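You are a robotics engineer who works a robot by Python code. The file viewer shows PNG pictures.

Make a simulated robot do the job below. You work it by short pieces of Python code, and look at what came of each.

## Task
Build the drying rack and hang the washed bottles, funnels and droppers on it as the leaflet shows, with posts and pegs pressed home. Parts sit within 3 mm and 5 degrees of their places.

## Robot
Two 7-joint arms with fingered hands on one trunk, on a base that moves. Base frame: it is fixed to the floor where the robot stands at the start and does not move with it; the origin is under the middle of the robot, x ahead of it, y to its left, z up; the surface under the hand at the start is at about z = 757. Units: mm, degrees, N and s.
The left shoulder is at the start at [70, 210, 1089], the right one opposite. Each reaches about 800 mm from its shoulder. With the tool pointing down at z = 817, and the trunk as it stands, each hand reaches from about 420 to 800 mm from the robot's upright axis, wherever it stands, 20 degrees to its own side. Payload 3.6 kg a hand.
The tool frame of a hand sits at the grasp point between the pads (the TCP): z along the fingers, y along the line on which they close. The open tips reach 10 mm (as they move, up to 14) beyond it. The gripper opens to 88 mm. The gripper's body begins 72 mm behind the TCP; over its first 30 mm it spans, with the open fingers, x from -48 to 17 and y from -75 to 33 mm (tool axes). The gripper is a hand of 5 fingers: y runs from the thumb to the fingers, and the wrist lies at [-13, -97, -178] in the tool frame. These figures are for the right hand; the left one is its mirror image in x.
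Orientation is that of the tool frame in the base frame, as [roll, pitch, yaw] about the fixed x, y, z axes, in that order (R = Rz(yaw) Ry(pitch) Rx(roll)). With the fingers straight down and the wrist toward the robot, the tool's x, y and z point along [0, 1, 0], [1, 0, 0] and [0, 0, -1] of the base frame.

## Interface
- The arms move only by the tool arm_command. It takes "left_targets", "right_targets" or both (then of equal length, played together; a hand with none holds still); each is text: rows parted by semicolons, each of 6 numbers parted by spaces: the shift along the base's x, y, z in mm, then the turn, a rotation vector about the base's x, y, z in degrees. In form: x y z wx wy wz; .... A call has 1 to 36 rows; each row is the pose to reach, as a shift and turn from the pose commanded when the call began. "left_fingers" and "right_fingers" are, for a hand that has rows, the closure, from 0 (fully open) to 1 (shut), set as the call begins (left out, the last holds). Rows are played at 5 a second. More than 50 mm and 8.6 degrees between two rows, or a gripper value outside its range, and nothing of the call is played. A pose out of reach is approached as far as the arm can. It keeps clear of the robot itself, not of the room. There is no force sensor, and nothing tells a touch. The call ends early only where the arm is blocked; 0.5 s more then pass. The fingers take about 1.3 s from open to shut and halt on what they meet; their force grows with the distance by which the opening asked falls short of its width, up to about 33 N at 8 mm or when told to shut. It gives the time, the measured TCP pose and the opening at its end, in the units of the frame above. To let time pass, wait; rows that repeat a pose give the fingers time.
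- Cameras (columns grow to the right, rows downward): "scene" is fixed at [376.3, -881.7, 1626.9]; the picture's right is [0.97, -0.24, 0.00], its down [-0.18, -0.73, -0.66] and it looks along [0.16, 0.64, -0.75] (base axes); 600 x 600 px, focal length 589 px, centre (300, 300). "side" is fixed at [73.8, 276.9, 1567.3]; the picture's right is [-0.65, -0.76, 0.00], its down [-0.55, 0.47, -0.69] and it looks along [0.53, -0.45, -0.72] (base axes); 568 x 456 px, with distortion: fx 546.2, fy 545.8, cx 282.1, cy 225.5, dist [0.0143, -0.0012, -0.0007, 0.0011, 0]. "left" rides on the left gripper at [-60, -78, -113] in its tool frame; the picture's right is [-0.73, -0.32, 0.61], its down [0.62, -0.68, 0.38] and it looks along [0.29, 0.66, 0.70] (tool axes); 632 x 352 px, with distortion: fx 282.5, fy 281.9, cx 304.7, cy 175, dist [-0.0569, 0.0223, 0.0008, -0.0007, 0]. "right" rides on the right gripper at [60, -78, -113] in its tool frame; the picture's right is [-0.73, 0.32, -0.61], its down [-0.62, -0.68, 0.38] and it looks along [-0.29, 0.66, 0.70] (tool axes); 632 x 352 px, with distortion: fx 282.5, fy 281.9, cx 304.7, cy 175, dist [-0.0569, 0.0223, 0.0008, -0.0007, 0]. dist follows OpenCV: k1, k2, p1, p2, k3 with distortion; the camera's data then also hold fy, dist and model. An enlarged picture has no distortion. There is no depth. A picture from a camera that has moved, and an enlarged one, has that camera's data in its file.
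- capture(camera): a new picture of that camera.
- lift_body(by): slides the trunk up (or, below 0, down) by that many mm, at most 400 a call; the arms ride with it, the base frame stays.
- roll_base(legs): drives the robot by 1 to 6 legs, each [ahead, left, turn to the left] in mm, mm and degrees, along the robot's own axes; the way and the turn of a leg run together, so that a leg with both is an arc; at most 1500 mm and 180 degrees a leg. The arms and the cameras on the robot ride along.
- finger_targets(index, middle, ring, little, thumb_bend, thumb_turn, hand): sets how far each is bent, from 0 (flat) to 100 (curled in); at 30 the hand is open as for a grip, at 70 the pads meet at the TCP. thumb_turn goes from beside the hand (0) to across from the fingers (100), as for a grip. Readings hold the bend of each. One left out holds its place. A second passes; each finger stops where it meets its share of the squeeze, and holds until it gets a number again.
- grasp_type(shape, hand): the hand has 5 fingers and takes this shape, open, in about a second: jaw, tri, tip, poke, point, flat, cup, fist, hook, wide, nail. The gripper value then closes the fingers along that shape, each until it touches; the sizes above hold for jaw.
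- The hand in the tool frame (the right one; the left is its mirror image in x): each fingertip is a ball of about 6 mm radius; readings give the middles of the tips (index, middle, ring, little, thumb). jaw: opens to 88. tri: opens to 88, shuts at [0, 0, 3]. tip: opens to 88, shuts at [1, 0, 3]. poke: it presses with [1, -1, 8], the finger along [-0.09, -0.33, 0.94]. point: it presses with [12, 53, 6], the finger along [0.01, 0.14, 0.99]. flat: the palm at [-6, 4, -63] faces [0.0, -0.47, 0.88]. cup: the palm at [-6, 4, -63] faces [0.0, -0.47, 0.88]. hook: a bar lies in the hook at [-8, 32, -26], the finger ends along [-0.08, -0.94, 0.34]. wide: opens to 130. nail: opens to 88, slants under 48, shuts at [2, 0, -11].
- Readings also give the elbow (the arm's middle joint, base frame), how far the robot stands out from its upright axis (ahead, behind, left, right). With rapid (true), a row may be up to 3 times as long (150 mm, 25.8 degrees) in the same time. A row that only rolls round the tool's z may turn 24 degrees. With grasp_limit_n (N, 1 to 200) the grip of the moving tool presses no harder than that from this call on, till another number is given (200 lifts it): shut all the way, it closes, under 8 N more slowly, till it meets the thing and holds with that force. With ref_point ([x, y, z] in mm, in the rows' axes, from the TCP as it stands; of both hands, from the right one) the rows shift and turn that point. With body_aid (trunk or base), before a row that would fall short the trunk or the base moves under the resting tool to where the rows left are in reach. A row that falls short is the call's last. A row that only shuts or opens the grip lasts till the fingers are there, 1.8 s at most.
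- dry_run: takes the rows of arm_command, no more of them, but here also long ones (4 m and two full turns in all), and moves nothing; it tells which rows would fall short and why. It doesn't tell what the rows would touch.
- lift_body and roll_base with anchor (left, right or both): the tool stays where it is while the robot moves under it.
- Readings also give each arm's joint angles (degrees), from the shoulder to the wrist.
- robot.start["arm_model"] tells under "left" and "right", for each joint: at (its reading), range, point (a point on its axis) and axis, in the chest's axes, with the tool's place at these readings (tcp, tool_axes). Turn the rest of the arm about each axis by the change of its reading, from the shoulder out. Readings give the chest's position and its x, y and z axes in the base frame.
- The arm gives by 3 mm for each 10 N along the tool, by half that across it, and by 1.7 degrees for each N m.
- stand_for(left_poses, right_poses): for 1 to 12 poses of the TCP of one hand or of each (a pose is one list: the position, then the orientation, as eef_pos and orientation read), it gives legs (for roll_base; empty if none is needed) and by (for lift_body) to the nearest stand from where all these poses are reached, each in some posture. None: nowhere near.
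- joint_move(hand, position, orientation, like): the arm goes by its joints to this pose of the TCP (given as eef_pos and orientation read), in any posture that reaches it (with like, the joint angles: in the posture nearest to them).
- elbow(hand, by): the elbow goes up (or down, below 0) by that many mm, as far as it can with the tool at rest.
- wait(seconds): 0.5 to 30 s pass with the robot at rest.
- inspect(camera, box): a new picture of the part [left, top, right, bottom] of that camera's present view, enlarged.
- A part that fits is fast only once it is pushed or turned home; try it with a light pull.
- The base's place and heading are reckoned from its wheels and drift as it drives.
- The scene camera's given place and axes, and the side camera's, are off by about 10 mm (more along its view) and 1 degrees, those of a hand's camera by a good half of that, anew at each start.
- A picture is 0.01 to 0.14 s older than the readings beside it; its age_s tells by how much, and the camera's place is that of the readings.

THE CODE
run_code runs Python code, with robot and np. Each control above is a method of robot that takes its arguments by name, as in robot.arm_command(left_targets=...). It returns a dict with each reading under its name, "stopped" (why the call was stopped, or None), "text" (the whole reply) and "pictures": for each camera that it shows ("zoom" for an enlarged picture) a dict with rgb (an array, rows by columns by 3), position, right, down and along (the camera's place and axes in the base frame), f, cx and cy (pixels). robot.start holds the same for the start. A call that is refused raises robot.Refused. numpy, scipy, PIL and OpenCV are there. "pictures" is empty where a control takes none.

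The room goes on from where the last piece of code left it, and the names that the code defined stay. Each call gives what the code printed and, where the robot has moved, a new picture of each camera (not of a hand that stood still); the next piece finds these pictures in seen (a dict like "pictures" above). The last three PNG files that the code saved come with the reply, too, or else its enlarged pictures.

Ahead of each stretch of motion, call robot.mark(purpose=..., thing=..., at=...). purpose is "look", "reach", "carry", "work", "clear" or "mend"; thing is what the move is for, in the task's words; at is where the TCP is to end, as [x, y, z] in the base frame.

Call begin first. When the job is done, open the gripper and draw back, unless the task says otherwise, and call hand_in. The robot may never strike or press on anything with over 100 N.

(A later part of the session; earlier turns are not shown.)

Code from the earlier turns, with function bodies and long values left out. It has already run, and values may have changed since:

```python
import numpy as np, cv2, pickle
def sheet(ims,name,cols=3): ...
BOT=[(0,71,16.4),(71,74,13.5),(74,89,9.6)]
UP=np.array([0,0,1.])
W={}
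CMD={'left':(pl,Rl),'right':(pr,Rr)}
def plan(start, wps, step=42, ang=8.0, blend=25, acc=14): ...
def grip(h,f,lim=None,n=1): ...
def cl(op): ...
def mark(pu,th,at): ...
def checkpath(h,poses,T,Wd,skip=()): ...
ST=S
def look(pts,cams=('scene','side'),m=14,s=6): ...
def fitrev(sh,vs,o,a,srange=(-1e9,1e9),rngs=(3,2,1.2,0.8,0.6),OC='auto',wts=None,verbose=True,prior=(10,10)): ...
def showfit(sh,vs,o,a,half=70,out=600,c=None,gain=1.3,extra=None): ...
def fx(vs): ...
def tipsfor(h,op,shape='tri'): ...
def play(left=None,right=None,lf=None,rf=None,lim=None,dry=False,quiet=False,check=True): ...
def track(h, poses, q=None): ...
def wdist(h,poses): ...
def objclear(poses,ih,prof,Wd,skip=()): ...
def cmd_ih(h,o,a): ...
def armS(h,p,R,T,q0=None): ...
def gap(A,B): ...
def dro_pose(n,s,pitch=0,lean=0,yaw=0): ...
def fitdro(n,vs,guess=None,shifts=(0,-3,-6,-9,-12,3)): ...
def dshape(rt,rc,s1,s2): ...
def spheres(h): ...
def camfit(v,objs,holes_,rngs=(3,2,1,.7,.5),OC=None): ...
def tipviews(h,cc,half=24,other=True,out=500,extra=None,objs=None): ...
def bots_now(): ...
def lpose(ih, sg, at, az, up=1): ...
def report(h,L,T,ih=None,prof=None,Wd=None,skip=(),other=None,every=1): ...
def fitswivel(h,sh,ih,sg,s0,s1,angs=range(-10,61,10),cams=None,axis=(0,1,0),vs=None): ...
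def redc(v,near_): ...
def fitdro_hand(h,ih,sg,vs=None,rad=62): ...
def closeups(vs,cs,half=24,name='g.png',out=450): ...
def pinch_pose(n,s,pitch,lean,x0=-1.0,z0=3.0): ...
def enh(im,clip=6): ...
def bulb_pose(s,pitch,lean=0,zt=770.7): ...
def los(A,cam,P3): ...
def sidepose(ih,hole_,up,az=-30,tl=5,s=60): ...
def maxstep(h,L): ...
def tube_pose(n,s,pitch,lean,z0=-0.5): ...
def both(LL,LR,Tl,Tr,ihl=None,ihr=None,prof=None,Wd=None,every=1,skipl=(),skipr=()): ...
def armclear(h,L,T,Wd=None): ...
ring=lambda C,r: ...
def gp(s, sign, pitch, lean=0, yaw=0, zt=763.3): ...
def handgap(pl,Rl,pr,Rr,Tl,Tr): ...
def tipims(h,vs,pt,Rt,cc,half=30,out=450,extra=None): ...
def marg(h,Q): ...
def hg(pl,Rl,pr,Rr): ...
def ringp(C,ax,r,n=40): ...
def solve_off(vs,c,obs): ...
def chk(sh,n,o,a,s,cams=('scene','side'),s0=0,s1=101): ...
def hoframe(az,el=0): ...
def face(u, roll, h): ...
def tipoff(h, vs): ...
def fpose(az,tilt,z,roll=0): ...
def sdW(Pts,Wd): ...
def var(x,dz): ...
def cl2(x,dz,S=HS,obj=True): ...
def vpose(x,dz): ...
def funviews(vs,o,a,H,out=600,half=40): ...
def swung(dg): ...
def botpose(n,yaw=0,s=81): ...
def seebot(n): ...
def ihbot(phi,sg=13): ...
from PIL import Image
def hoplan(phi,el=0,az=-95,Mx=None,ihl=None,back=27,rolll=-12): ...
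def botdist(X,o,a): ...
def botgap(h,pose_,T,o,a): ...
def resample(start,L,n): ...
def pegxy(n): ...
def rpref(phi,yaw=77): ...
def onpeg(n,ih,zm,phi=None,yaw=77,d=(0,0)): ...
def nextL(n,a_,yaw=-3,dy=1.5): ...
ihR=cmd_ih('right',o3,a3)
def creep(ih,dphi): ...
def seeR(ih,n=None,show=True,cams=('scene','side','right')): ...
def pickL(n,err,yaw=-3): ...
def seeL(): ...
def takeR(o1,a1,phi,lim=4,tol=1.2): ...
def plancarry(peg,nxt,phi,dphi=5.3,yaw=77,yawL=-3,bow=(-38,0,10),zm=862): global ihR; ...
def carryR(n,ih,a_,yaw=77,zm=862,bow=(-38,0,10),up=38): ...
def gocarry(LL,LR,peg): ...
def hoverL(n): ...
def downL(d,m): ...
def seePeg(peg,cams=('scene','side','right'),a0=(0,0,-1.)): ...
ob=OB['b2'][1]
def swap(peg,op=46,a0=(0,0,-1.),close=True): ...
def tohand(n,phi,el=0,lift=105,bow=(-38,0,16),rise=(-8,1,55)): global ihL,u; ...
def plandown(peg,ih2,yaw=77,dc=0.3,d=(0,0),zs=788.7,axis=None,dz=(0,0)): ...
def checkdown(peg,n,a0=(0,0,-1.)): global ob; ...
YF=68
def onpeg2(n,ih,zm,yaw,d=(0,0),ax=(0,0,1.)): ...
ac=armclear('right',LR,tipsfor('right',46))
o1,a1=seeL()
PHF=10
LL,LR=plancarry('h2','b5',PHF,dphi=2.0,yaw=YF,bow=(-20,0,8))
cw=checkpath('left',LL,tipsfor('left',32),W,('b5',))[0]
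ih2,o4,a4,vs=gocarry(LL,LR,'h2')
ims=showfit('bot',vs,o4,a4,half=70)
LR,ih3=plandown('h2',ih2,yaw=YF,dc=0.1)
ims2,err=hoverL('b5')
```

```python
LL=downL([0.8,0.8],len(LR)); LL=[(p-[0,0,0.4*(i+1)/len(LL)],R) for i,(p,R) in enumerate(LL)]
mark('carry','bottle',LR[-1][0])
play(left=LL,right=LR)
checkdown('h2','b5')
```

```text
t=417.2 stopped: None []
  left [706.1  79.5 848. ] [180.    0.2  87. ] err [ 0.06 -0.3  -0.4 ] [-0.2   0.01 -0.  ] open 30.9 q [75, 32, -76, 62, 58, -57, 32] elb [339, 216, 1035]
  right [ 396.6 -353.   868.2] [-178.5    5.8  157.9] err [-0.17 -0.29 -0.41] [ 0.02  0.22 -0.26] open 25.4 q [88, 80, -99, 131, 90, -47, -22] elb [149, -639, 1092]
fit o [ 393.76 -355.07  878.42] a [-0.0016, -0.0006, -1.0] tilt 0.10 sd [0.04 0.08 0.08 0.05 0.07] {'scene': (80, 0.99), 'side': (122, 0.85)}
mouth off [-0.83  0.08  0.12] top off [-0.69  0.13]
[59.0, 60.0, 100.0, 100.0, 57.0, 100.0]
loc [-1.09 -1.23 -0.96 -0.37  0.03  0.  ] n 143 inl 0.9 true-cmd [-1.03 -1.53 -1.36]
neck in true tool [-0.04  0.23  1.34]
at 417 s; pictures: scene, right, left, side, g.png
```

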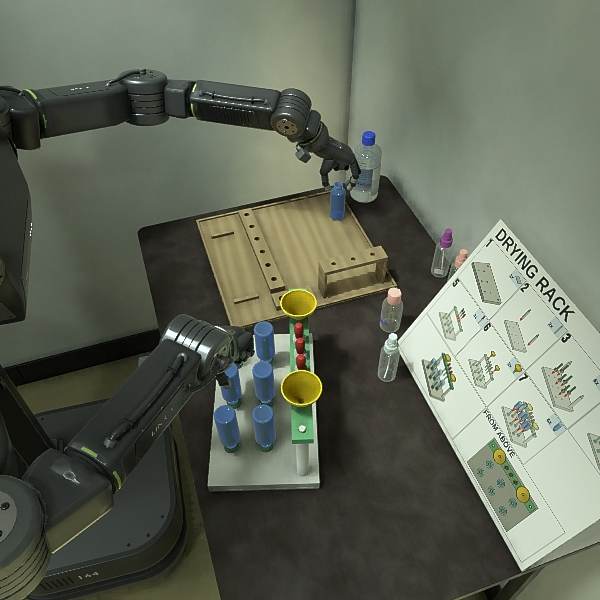

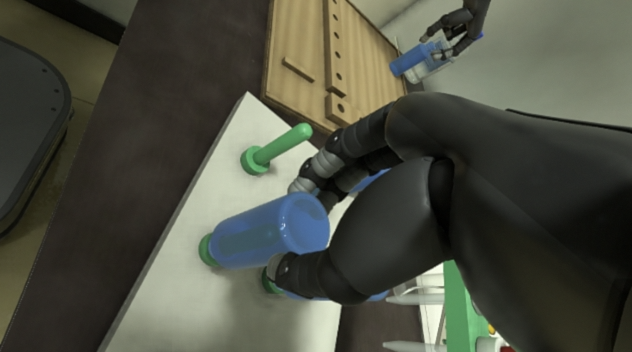

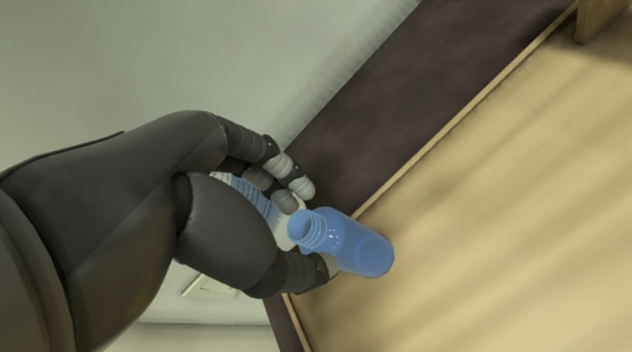

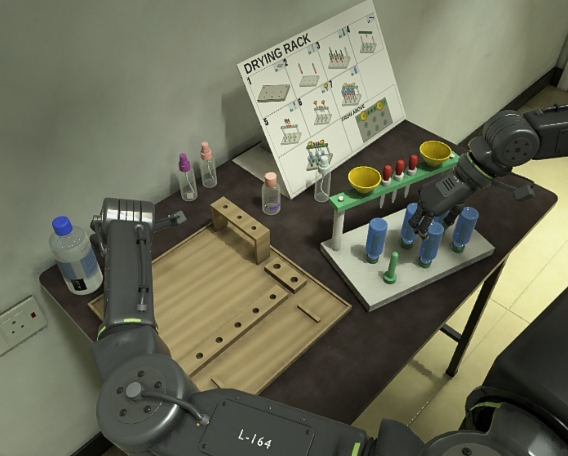

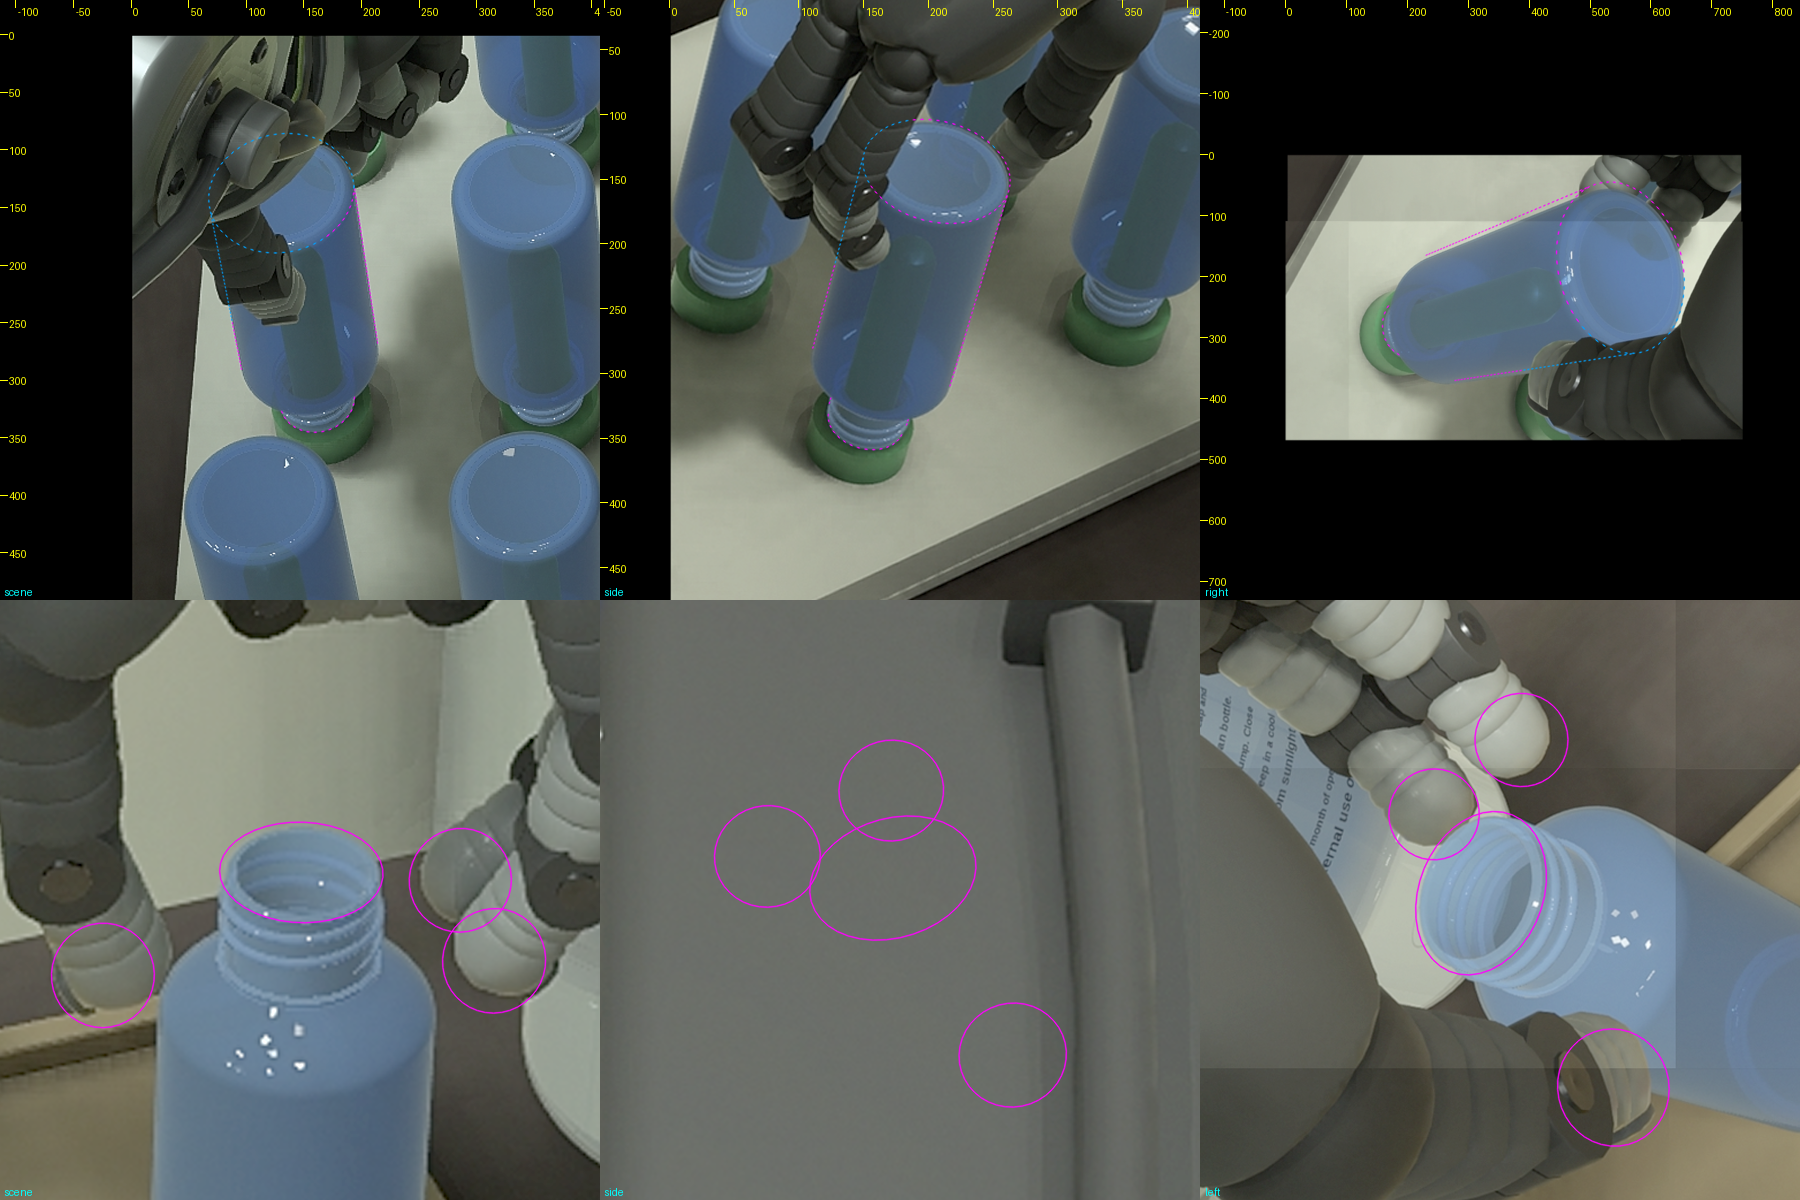

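```python
ims=swap('h2')
v2=look([ob,ob+[0,0,89]],('scene','left'),m=22)
sheet(ims+showfit('bot',v2,ob,UP,half=60),'g.png',3)
LL,LR=tohand('b5',PHF,el=12,bow=(-20,0,22),rise=(-4,0,55),lift=80)
print([checkpath('right',[x],tipsfor('right',46),W,())[0][:2] for x in LR[14:]],'arm',armclear('right',LR,tipsfor('right',46)),'armL',armclear('left',LL,tipsfor('left',12)))
print([objclear([x],(np.array([0,0,84.5]),np.array([0,0,-1.])),BOT,W,())[:2] for x in LL])
```

```text
t=419.1 stopped: None []
  left [705.8  80.4 850.2] [179.9   0.2  87. ] err [-0.24  0.6   1.8 ] [-0.2  -0.09  0.  ] open 11.1 q [75, 32, -76, 62, 58, -57, 32] elb [339, 216, 1035]
  right [ 396.5 -353.   868.1] [-178.6    5.8  157.9] err [-0.27 -0.29 -0.51] [ 0.12  0.19 -0.25] open 47.0 q [88, 80, -99, 131, 90, -47, -22] elb [149, -643, 1092]
[65.0, 65.0, 99.0, 100.0, 65.0, 100.0] [[-6.4, 11.5, 2.8], [7.2, 10.2, 4.2], [21.2, -7.0, -50.9], [30.8, -6.3, -55.7], [-1.0, -14.4, 2.6]] 47.0
fit o [ 393.38 -355.22  878.29] a [0.0033, -0.0013, -1.0] tilt 0.20 sd [0.04 0.08 0.08 0.05 0.08] {'scene': (78, 0.97), 'side': (129, 0.82)}
mouth off [-0.78 -0.14 -0.01] top off [-1.07 -0.03]
19 (np.float64(32.1), np.float64(7.55)) (np.float64(22.5), np.float64(7.52)) objL (56.9, 'water') handL (35.4, 'water', 'little')
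handR [(3.7, 'Bh2'), (4.6, 'Bh2'), (15.7, 'Bh2'), (35.1, 'Bh2'), (42.4, 'Bh2'), (49.4, 'Bh2'), (51.8, 'Fr2'), (51.0, 'Fr2'), (51.7, 'Fr2'), (52.4, 'Fr2'), (52.5, 'Fr2'), (52.6, 'Fr2'), (55.7, 'Fr2'), (59.0, 'Fr2')]
bottle-right 12.0
elbow y 304.0 wd 299.0
19 rows; ['every row is in reach']
[(59.5, 'Fr2'), (62.7, 'Fr2'), (64.9, 'Fr2'), (67.2, 'Fr2'), (68.4, 'Fr2')] arm (84.2, 'Fr2', 18) armL (99,)
[(8.4, 'tray'), (30.5, 'tray'), (56.9, 'water'), (65.0, 'water'), (80.6, 'water'), (85.4, 'tray'), (90.6, 'tray'), (97.2, 'tray'), (99, ''), (99, ''), (99, ''), (99, ''), (99, ''), (99, ''), (99, ''), (99, ''), (99, ''), (99, ''), (99, '')]
at 419 s; pictures: scene, right, left, side, g.png
```

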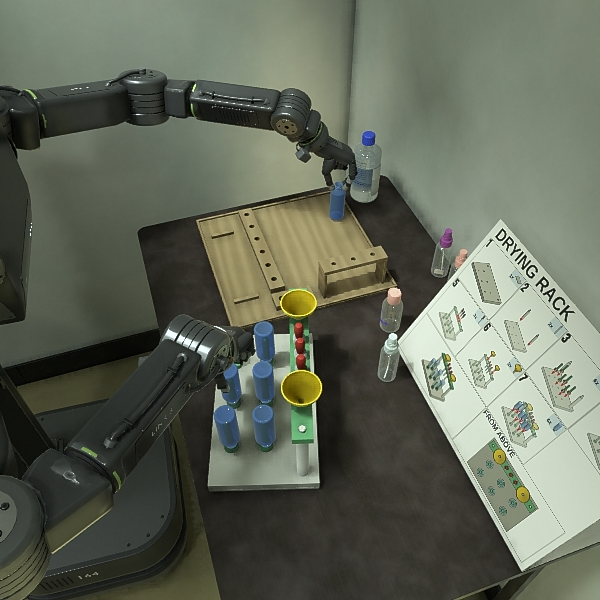

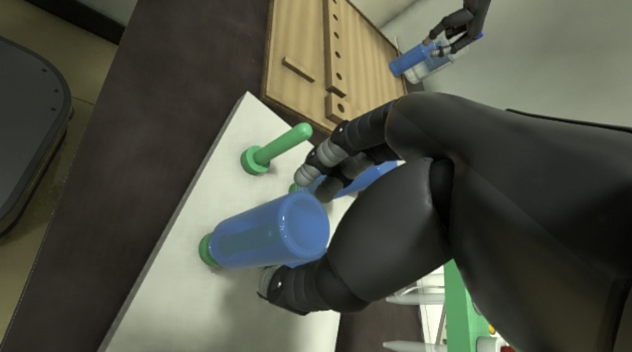

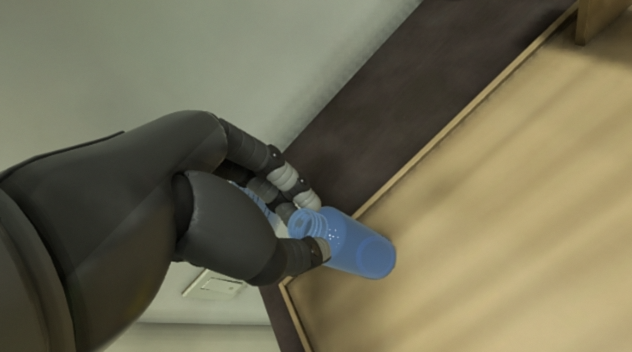

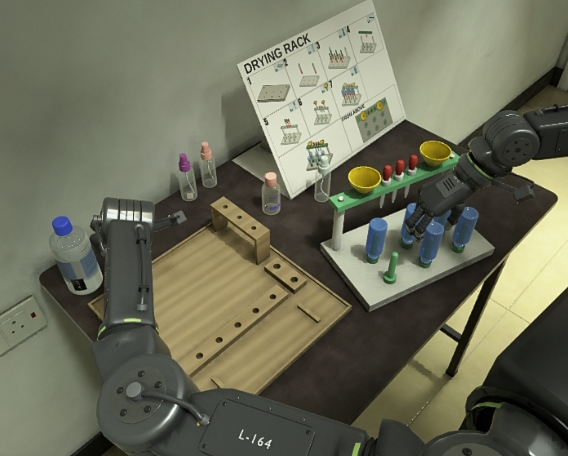

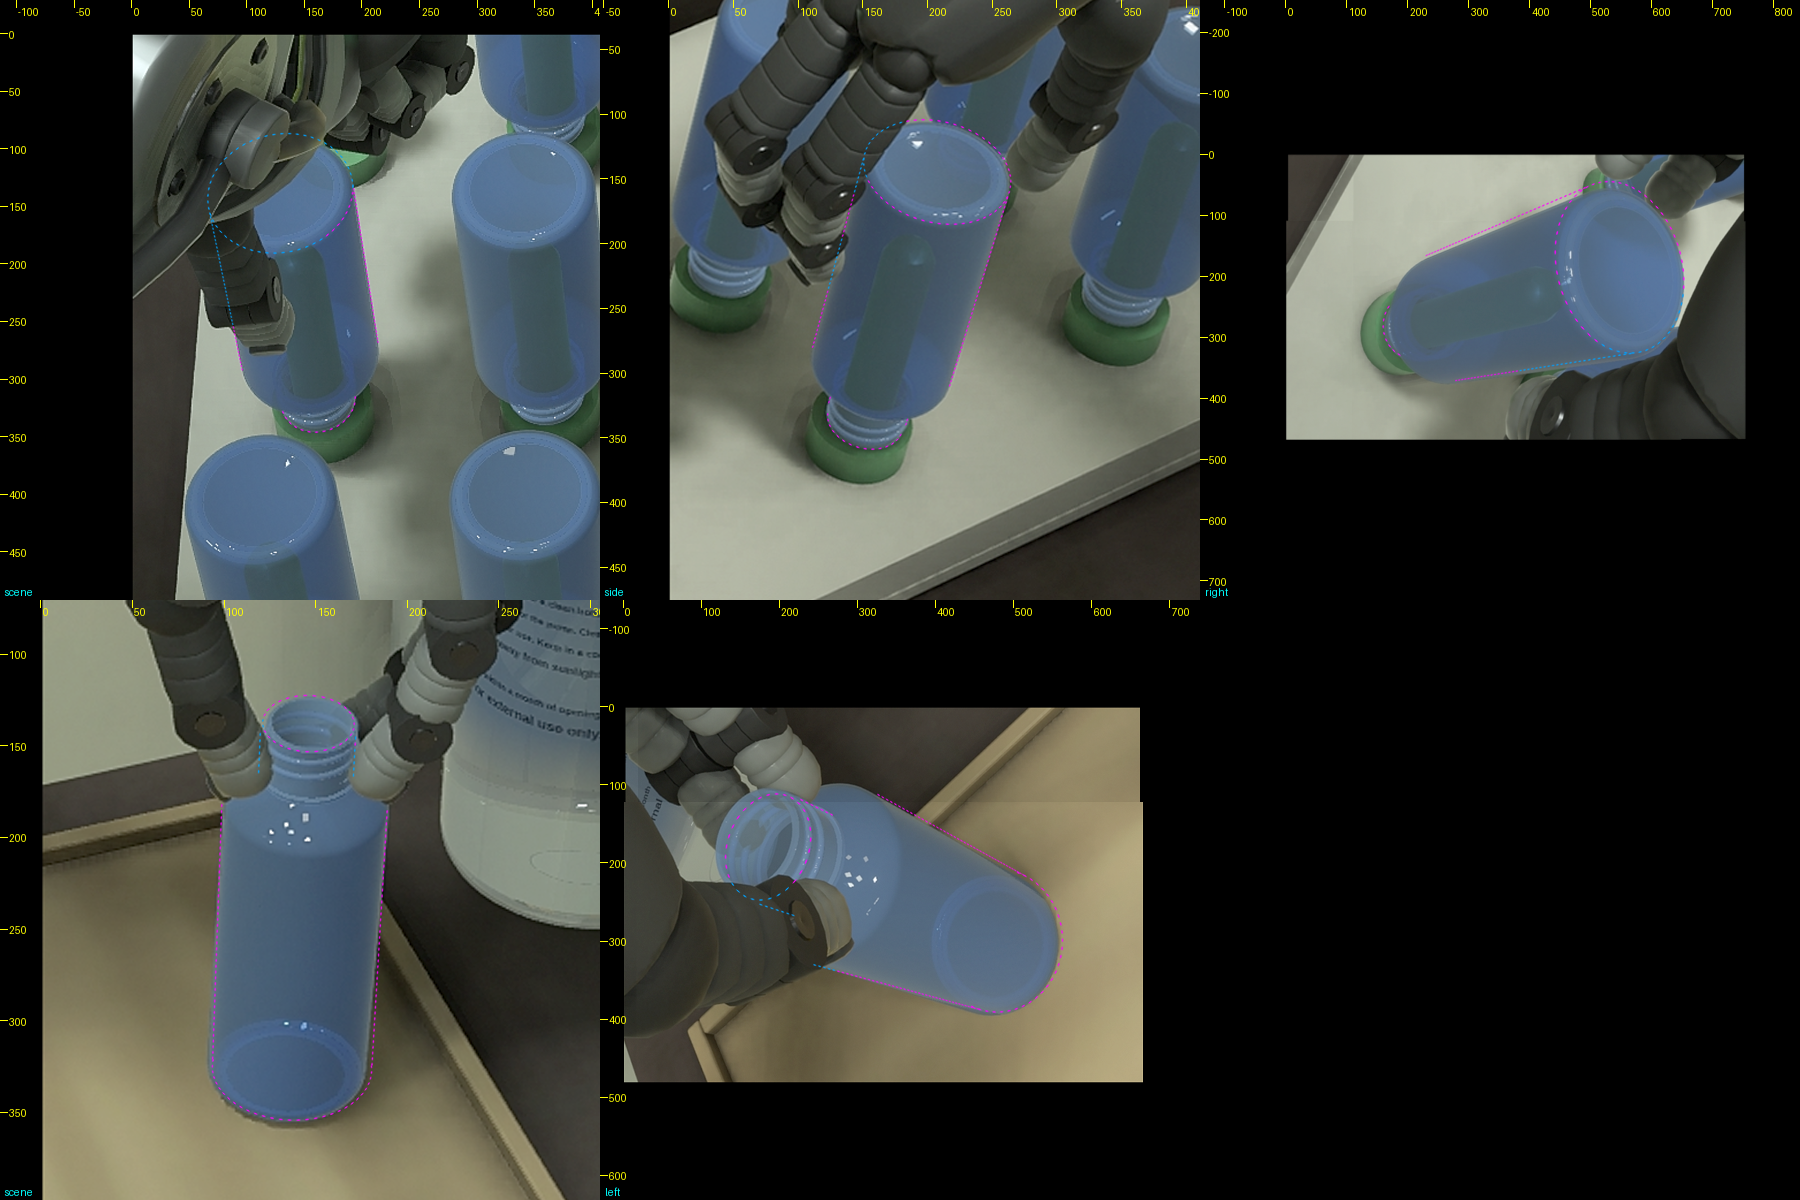

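```python
mark('carry','bottle',LL[-1][0])
play(left=LL,right=LR)
o1,a1=seeL()
```

```text
t=424.2 stopped: None []
  left [541.2  -8.7 969.1] [ -37.5   70.1 -132. ] err [-0.07 -0.38  0.3 ] [ 0.28 -0.09  0.15] open 10.4 q [24, 46, -29, 101, 136, -28, 28] elb [181, 290, 902]
  right [ 533.3 -108.3  989.1] [179.7 -68.2  85.4] err [ 0.15  0.84 -0.64] [ 0.19 -0.13  0.12] open 46.7 q [67, 43, -73, 117, 32, -35, 122] elb [293, -534, 1011]
fit o [533.87 -92.43 990.34] a [0.0798, 0.9674, -0.2404] tilt 76.09 sd [0.05 0.04 0.07 0.06 0.08] {'scene': (138, 0.92), 'side': (142, 0.94)}
 score 0.89
dev [-0.02  0.24  4.63] ih (array([ 3.09, -2.51, 87.04]), array([-0.04,  0.02, -1.  ])) [65.0, 66.0, 100.0, 100.0, 65.0, 100.0]
at 424 s; pictures: scene, right, left, side, g.png
```

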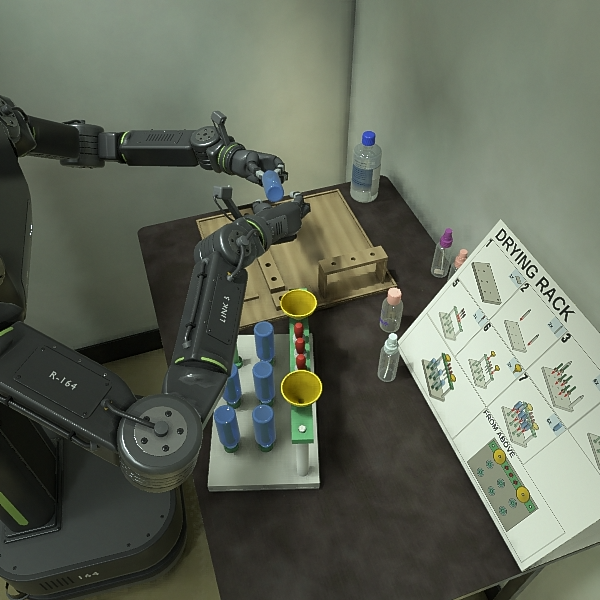

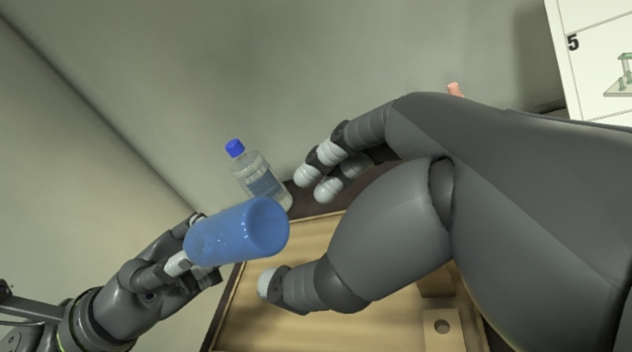

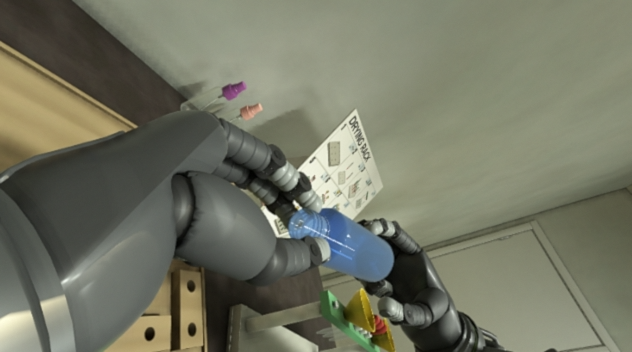

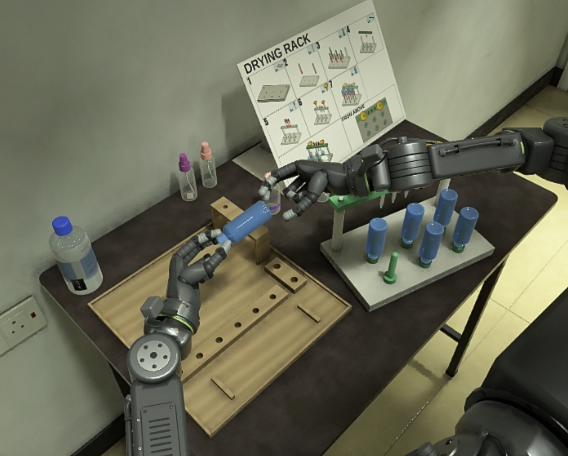

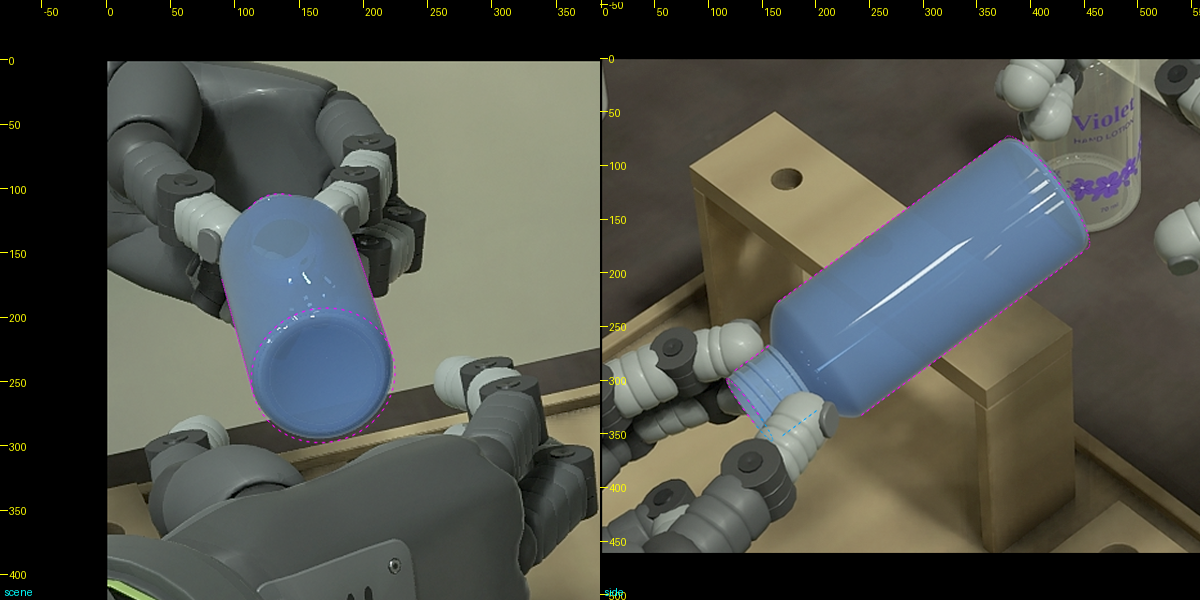

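```python
PHF=8
o2,a2=takeR(o1,a1,PHF)
print(ST['right_elbow'])
for yw in (68,80):
    _,LR=plancarry('h1',None,PHF,dphi=3.0,yaw=yw,bow=(-12,0,8))
    print([objclear([x],ihR,BOT,W,())[:2] for x in LR[8:]])
    print('arm',armclear('right',LR,tipsfor('right',27)))
Image.new('RGB',(8,8)).save('g.png')
```

```text
3 [6.4, 5.4, 5.4]
t=425.2 stopped: None []
  right [535.3 -81.7 987.7] [-178.7  -68.2   84. ] err [-0.08  0.98 -0.63] [ 0.15  0.43 -0.07] open 46.7 q [67, 38, -73, 115, 30, -38, 123] elb [309, -512, 1006]
fit o [533.96 -92.42 990.35] a [0.0794, 0.9674, -0.2405] tilt 76.08 sd [0.06 0.05 0.08 0.07 0.08] {'scene': (115, 0.95), 'side': (144, 0.92)}
off axis [-0.02 -0.09  0.  ] s 12.987842779267435
t=426.7 stopped: None []
  right [534.9 -82.9 987.6] [-178.6  -68.2   83.8] err [-0.48 -0.22 -0.73] [ 0.16  0.47 -0.17] open 26.6 q [67, 38, -73, 115, 30, -38, 123] elb [310, -511, 1002]
[58.0, 59.0, 97.0, 98.0, 56.0, 100.0] [[6.8, 18.4, 3.8], [-7.7, 18.9, 3.5], [-20.8, -5.8, -48.6], [-29.4, -6.6, -54.1], [0.6, -21.6, 1.2]]
[309.9, -511.4, 1001.7]
18 (np.float64(17.7), np.float64(7.58)) objR (38.6, 'Bh4') handR (60.1, 'Fr2', 'little') wd 305.0
 seat 27 [(22.6, 'Bh4', 'ring'), (34.8, 'Bh2', 'thumb'), (39.4, 'h4', 'middletip'), (42.5, 'Fr2', 'palm')]
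 seat 44 [(22.6, 'Bh4', 'ring'), (29.0, 'Bh2', 'thumb'), (42.2, 'h4', 'middletip'), (42.5, 'Fr2', 'palm')]
 q [ 106.   66. -104.  130.   94.  -49.   -6.    0.] [  98.   65. -110.  130.   81.  -41.   -3.    0.]
18 rows; ['every row is in reach']
True
[(93.6, 'Fr2'), (88.0, 'Fr2'), (78.7, 'Bh4'), (65.9, 'Bh4'), (52.4, 'Bh4'), (43.2, 'Bh4'), (38.6, 'Bh4'), (33.1, 'Bh4'), (19.8, 'h1'), (11.6, 'h1')]
arm (84.6, 'Fr2', 0)
19 (np.float64(16.9), np.float64(7.59)) objR (38.6, 'Bh4') handR (63.4, 'Fr2', 'little') wd 324.0
 seat 27 [(25.2, 'Bh4', 'ring'), (33.8, 'Bh2', 'thumb'), (43.9, 'h4', 'middletip'), (46.2, 'Fr2', 'palm')]
 seat 44 [(25.2, 'Bh4', 'ring'), (27.6, 'Bh2', 'thumb'), (43.9, 'h2', 'thumbtip'), (46.2, 'Fr2', 'palm')]
 q [ 103.   65. -100.  126.  105.  -52.  -25.    0.] [  95.   64. -106.  125.   96.  -43.  -26.    0.]
19 rows; ['every row is in reach']
True
[(96.6, 'Fr2'), (91.8, 'Fr2'), (86.4, 'Fr2'), (74.7, 'Bh4'), (63.4, 'Bh4'), (51.9, 'Bh4'), (43.4, 'Bh4'), (38.6, 'Bh4'), (32.9, 'Bh4'), (19.8, 'h1'), (11.6, 'h1')]
arm (84.6, 'Fr2', 0)
at 427 s; pictures: scene, right, side, g.png
```

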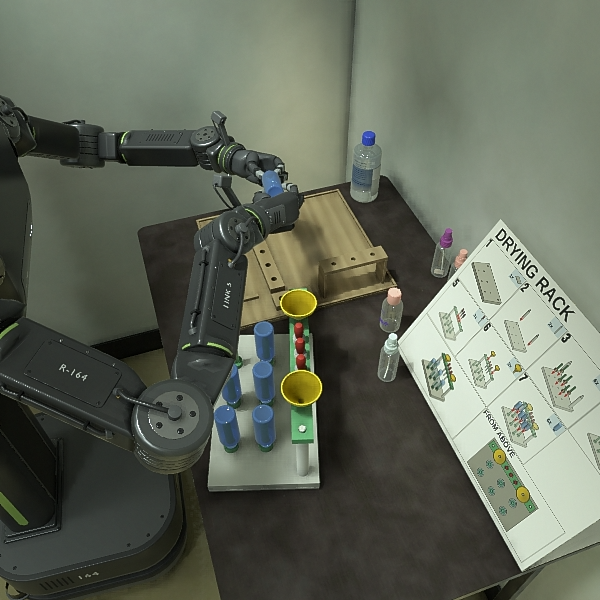

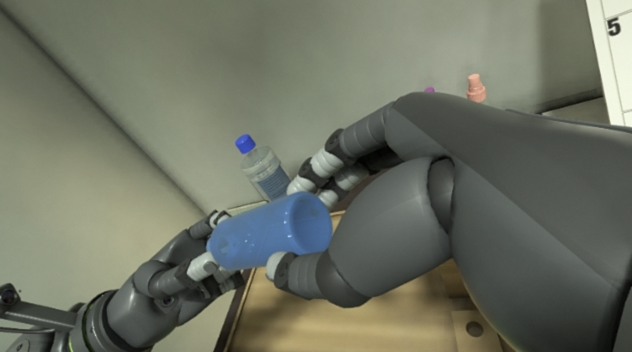

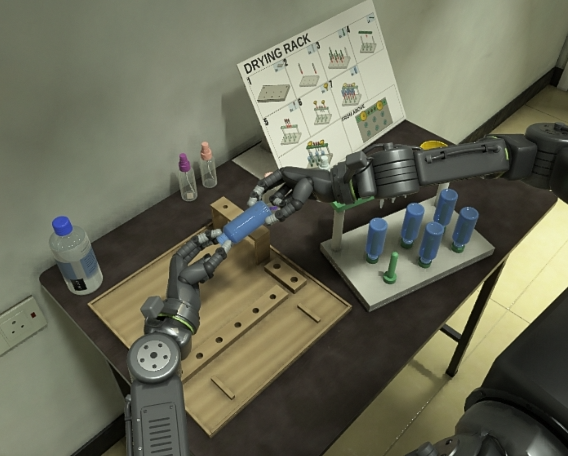

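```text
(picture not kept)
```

```python
YF=72
_,LR=plancarry('h1',None,PHF,dphi=3.0,yaw=YF,bow=(-12,0,8))
pL,RL=CMD['left']
LL=plan(CMD['left'],[(pL+a2*16,RL,12,6),(pL+np.array([0,40,5.]),RL,10)],ang=7.8)
QL=track('left',LL); print(len(LL),armS('left',*LL[-1],tipsfor('left',88),QL[-1][:7])[1],checkpath('left',LL,tipsfor('left',88),W,())[0])
mark('clear','bottle',LL[-1][0])
grip('left',cl(32))
vs=look([o2,o2+a2*89],('scene','side'),m=24)
o3,a3=fitrev('bot',fx(vs),o2,a2,rngs=(5,3,2,1.2,0.8))
ih=cmd_ih('right',o3,a3); print(ih,ST['right_bend'])
assert np.degrees(np.arccos(a3@a2))<6 and np.linalg.norm(o3-o2)<4
mark('carry','bottle',LR[-1][0])
play(left=LL,right=LR,lf=0)
ih2,o4,a4,vs=seeR(ihR,'h1')
LR,ih3=plandown('h1',ih2,yaw=YF,dc=0.1)
```

```text
18 (np.float64(17.6), np.float64(7.72)) objR (38.9, 'Bh4') handR (61.0, 'Fr2', 'little') wd 311.0
 seat 27 [(23.6, 'Bh4', 'ring'), (34.3, 'Bh2', 'thumb'), (40.9, 'h4', 'middletip'), (43.7, 'Fr2', 'palm')]
 seat 44 [(23.6, 'Bh4', 'ring'), (28.3, 'Bh2', 'thumb'), (43.7, 'Fr2', 'palm'), (44.1, 'h2', 'thumbtip')]
 q [ 106.   66. -103.  129.   98.  -50.  -12.    0.] [  97.   65. -109.  128.   87.  -41.  -11.    0.]
18 rows; ['every row is in reach']
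True
5 [175.24 298.99 908.56] (98.7, 'pegholder', 'wrist')
t=428.5 stopped: None []
  left [541.2  -8.7 969.2] [ -37.5   70.1 -132. ] err [-0.07 -0.38  0.4 ] [ 0.28 -0.09  0.15] open 31.9 q [24, 46, -29, 101, 136, -28, 28] elb [181, 290, 902]
fit o [534.76 -93.18 989.72] a [0.051, 0.9642, -0.2603] tilt 74.91 sd [0.08 0.05 0.08 0.09 0.1 ] {'scene': (69, 0.83), 'side': (131, 0.95)}
(array([ -2.63,   0.26, -10.27]), array([ 0.12, -0.03,  0.99])) [58.0, 59.0, 100.0, 100.0, 56.0, 100.0]
t=432.6 stopped: None []
  left [541.9  29.7 974.5] [ -37.9   70.  -132.3] err [ 0.63 -1.98  0.7 ] [0.3  0.08 0.22] open 85.1 q [22, 48, -24, 99, 139, -34, 27] elb [174, 298, 908]
  right [ 410.4 -274.   941.1] [-179.9    4.9  161.5] err [-1.61  0.7  -0.02] [-0.06  0.13 -0.51] open 26.5 q [107, 66, -104, 129, 98, -50, -11] elb [218, -610, 1134]
fit o [ 409.24 -276.15  951.51] a [0.0168, -0.0249, -0.9995] tilt 1.72 sd [0.04 0.07 0.07 0.05 0.07] {'scene': (104, 0.94), 'side': (113, 0.86)}
 score 0.86
(array([  1.27,  -2.24, -10.54]), array([ 0.06, -0.02,  1.  ])) phi 3.6 mouth [ 410.74 -278.37  862.55] off [-1.59 -1.16] [58.0, 59.0, 100.0, 100.0, 56.0, 100.0]
9 [[-0.7, -0.6, 860.3], [-0.2, 0.0, 857.8], [0.0, 0.0, 850.5], [0.0, 0.0, 842.6], [0.0, 0.0, 831.7], [0.0, 0.0, 816.0], [0.0, 0.0, 800.6], [0.0, 0.0, 793.3], [0.0, 0.0, 788.7]]
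hand (20.6, 'Bh4', 'ring') open (20.6, 'Bh4', 'ring') obj (22.3, 'Bh4')
at 433 s; pictures: scene, right, left, side, g.png
```

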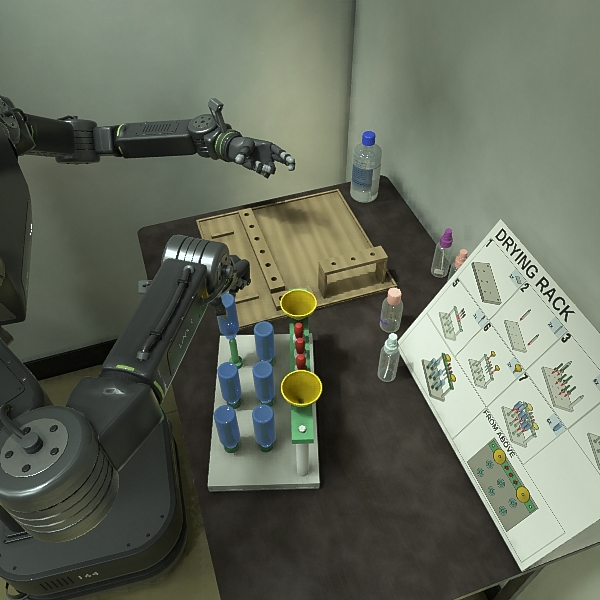

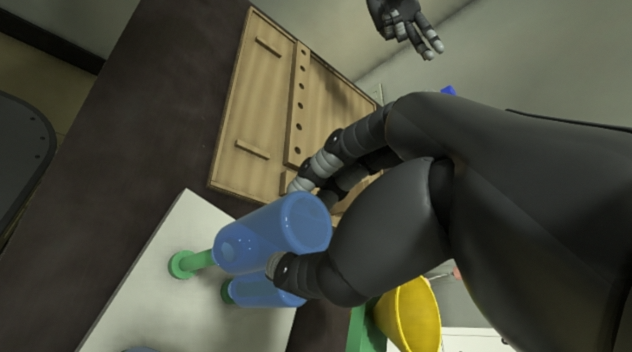

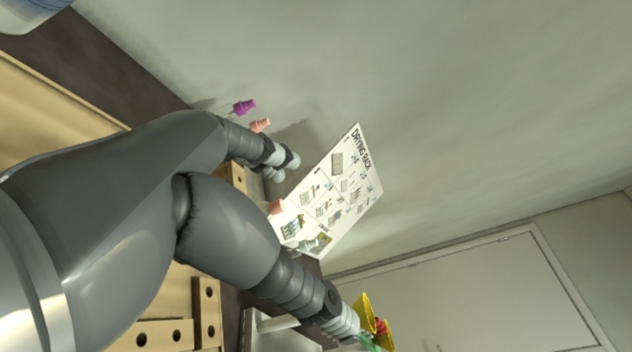

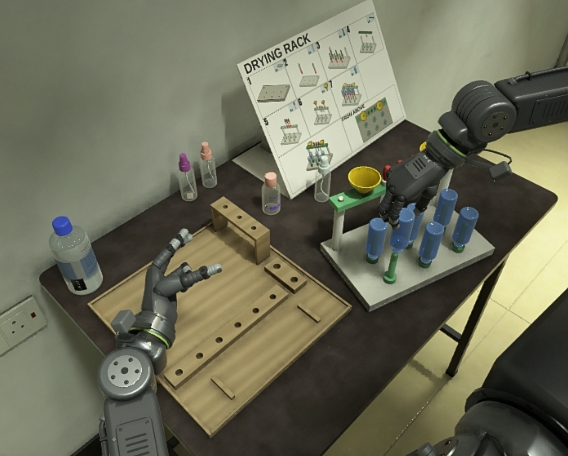

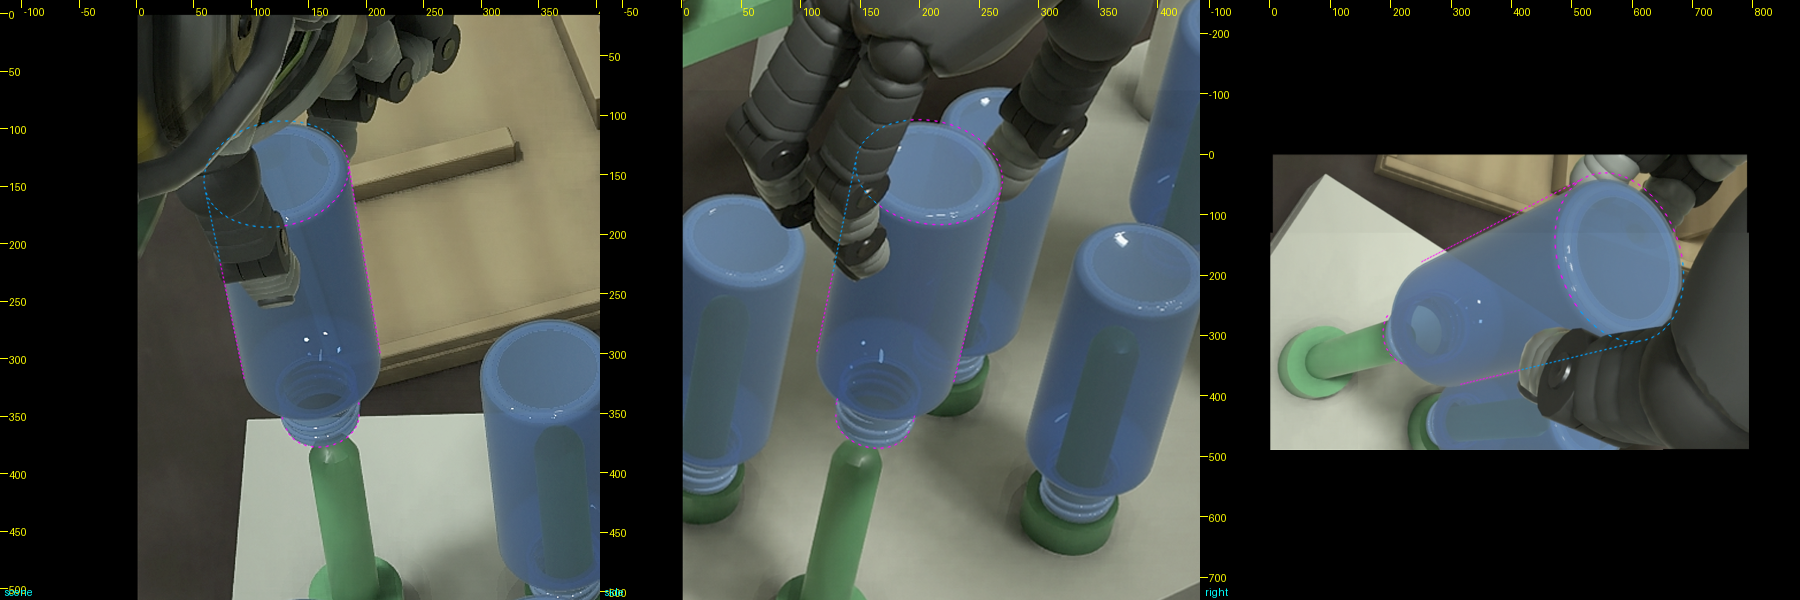

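```python
mark('carry','bottle',LR[-1][0])
play(right=LR)
checkdown('h1',None)
```

```text
t=434.8 stopped: None []
  right [ 415.4 -275.8  868.1] [179.1   3.6 161.6] err [ 0.47 -0.3   0.79] [-0.17 -0.01 -0.34] open 26.6 q [96, 65, -108, 127, 89, -41, -13] elb [224, -610, 1102]
fit o [ 413.16 -277.98  878.51] a [0.0016, -0.0021, -1.0] tilt 0.15 sd [0.06 0.1  0.1  0.06 0.09] {'scene': (50, 0.98), 'side': (114, 0.89)}
mouth off [ 0.97 -0.95  0.21] top off [ 0.83 -0.76]
[58.0, 59.0, 100.0, 100.0, 56.0, 100.0]
at 435 s; pictures: scene, right, side, g.png
```

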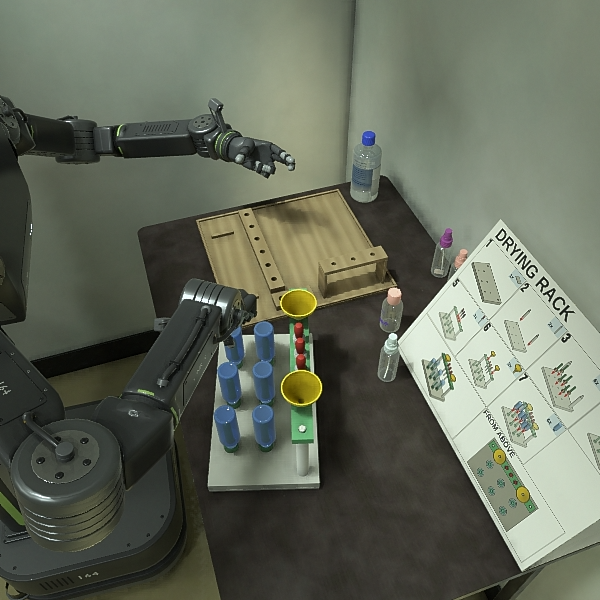

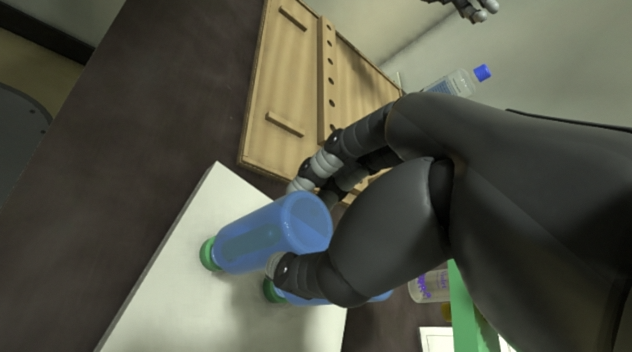

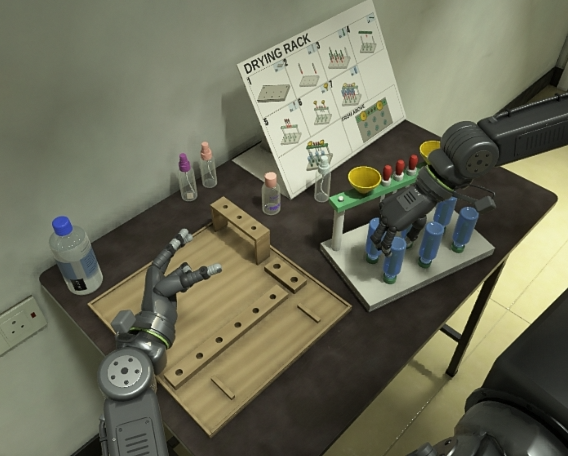

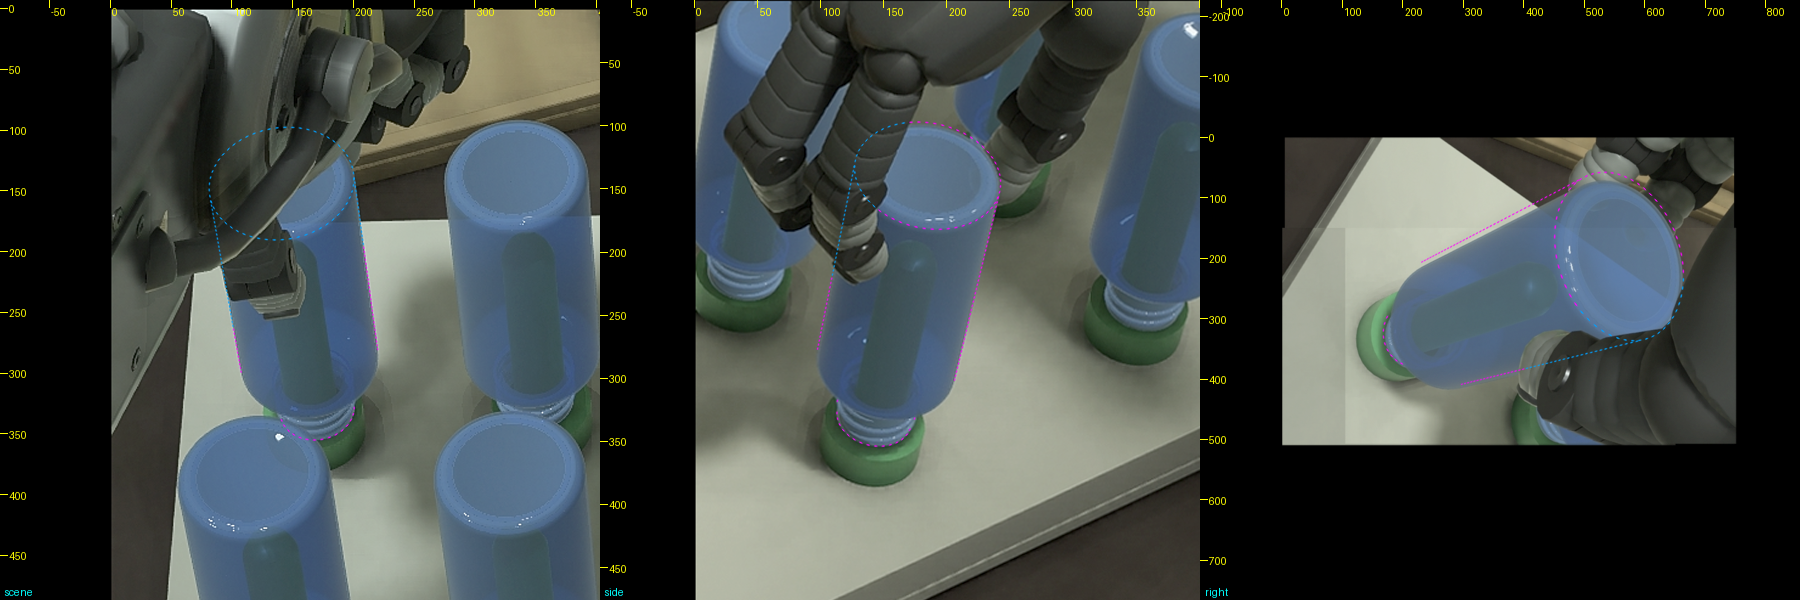

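```python
ims=swap('h1',close=False)
pR,RR=CMD['right']
LR=plan(CMD['right'],[(pR+[-0.5,0,16],RR,10,3),(pR+[-4,0,60],RR,26,20),(np.array([380,-250,1010.]),RR,30)],ang=7.8)
print(len(LR),[checkpath('right',[x],tipsfor('right',88),W,('Bh1','h1'))[0][:2] for x in [CMD['right']]+LR],wdist('right',LR).min(),track('right',LR)[-1].round(0))
play(right=LR,dry=True)
sheet(ims,'g.png',3)
```

```text
t=436.5 stopped: None []
  right [ 414.9 -276.2  867.6] [179.1   3.6 161.6] err [-0.03 -0.7   0.29] [-0.17 -0.01 -0.34] open 46.9 q [96, 65, -108, 127, 89, -41, -13] elb [224, -610, 1102]
[30.0, 30.0, 95.0, 96.0, 22.0, 97.0] [[-6.7, 49.4, 3.1], [8.3, 48.6, 2.7], [21.7, -7.2, -46.1], [30.8, -7.1, -51.9], [-0.1, -49.0, 1.5]] 46.9
fit o [ 413.03 -278.71  878.43] a [0.0031, 0.0059, -1.0] tilt 0.38 sd [0.07 0.1  0.12 0.07 0.1 ] {'scene': (50, 1.0), 'side': (114, 0.86)}
mouth off [ 0.99 -0.96  0.13] top off [ 0.71 -1.49]
8 [(10.2, 'Bh2'), (10.1, 'Bh2'), (10.3, 'Bh2'), (21.4, 'Bh2'), (44.3, 'Bh2'), (72.1, 'Bh2'), (99, ''), (99, ''), (99, '')] 295.0 [113.  64. -96. 132. 107. -56.  -4.   0.]
8 rows; ['every row is in reach']
at 437 s; pictures: scene, right, side, g.png
```

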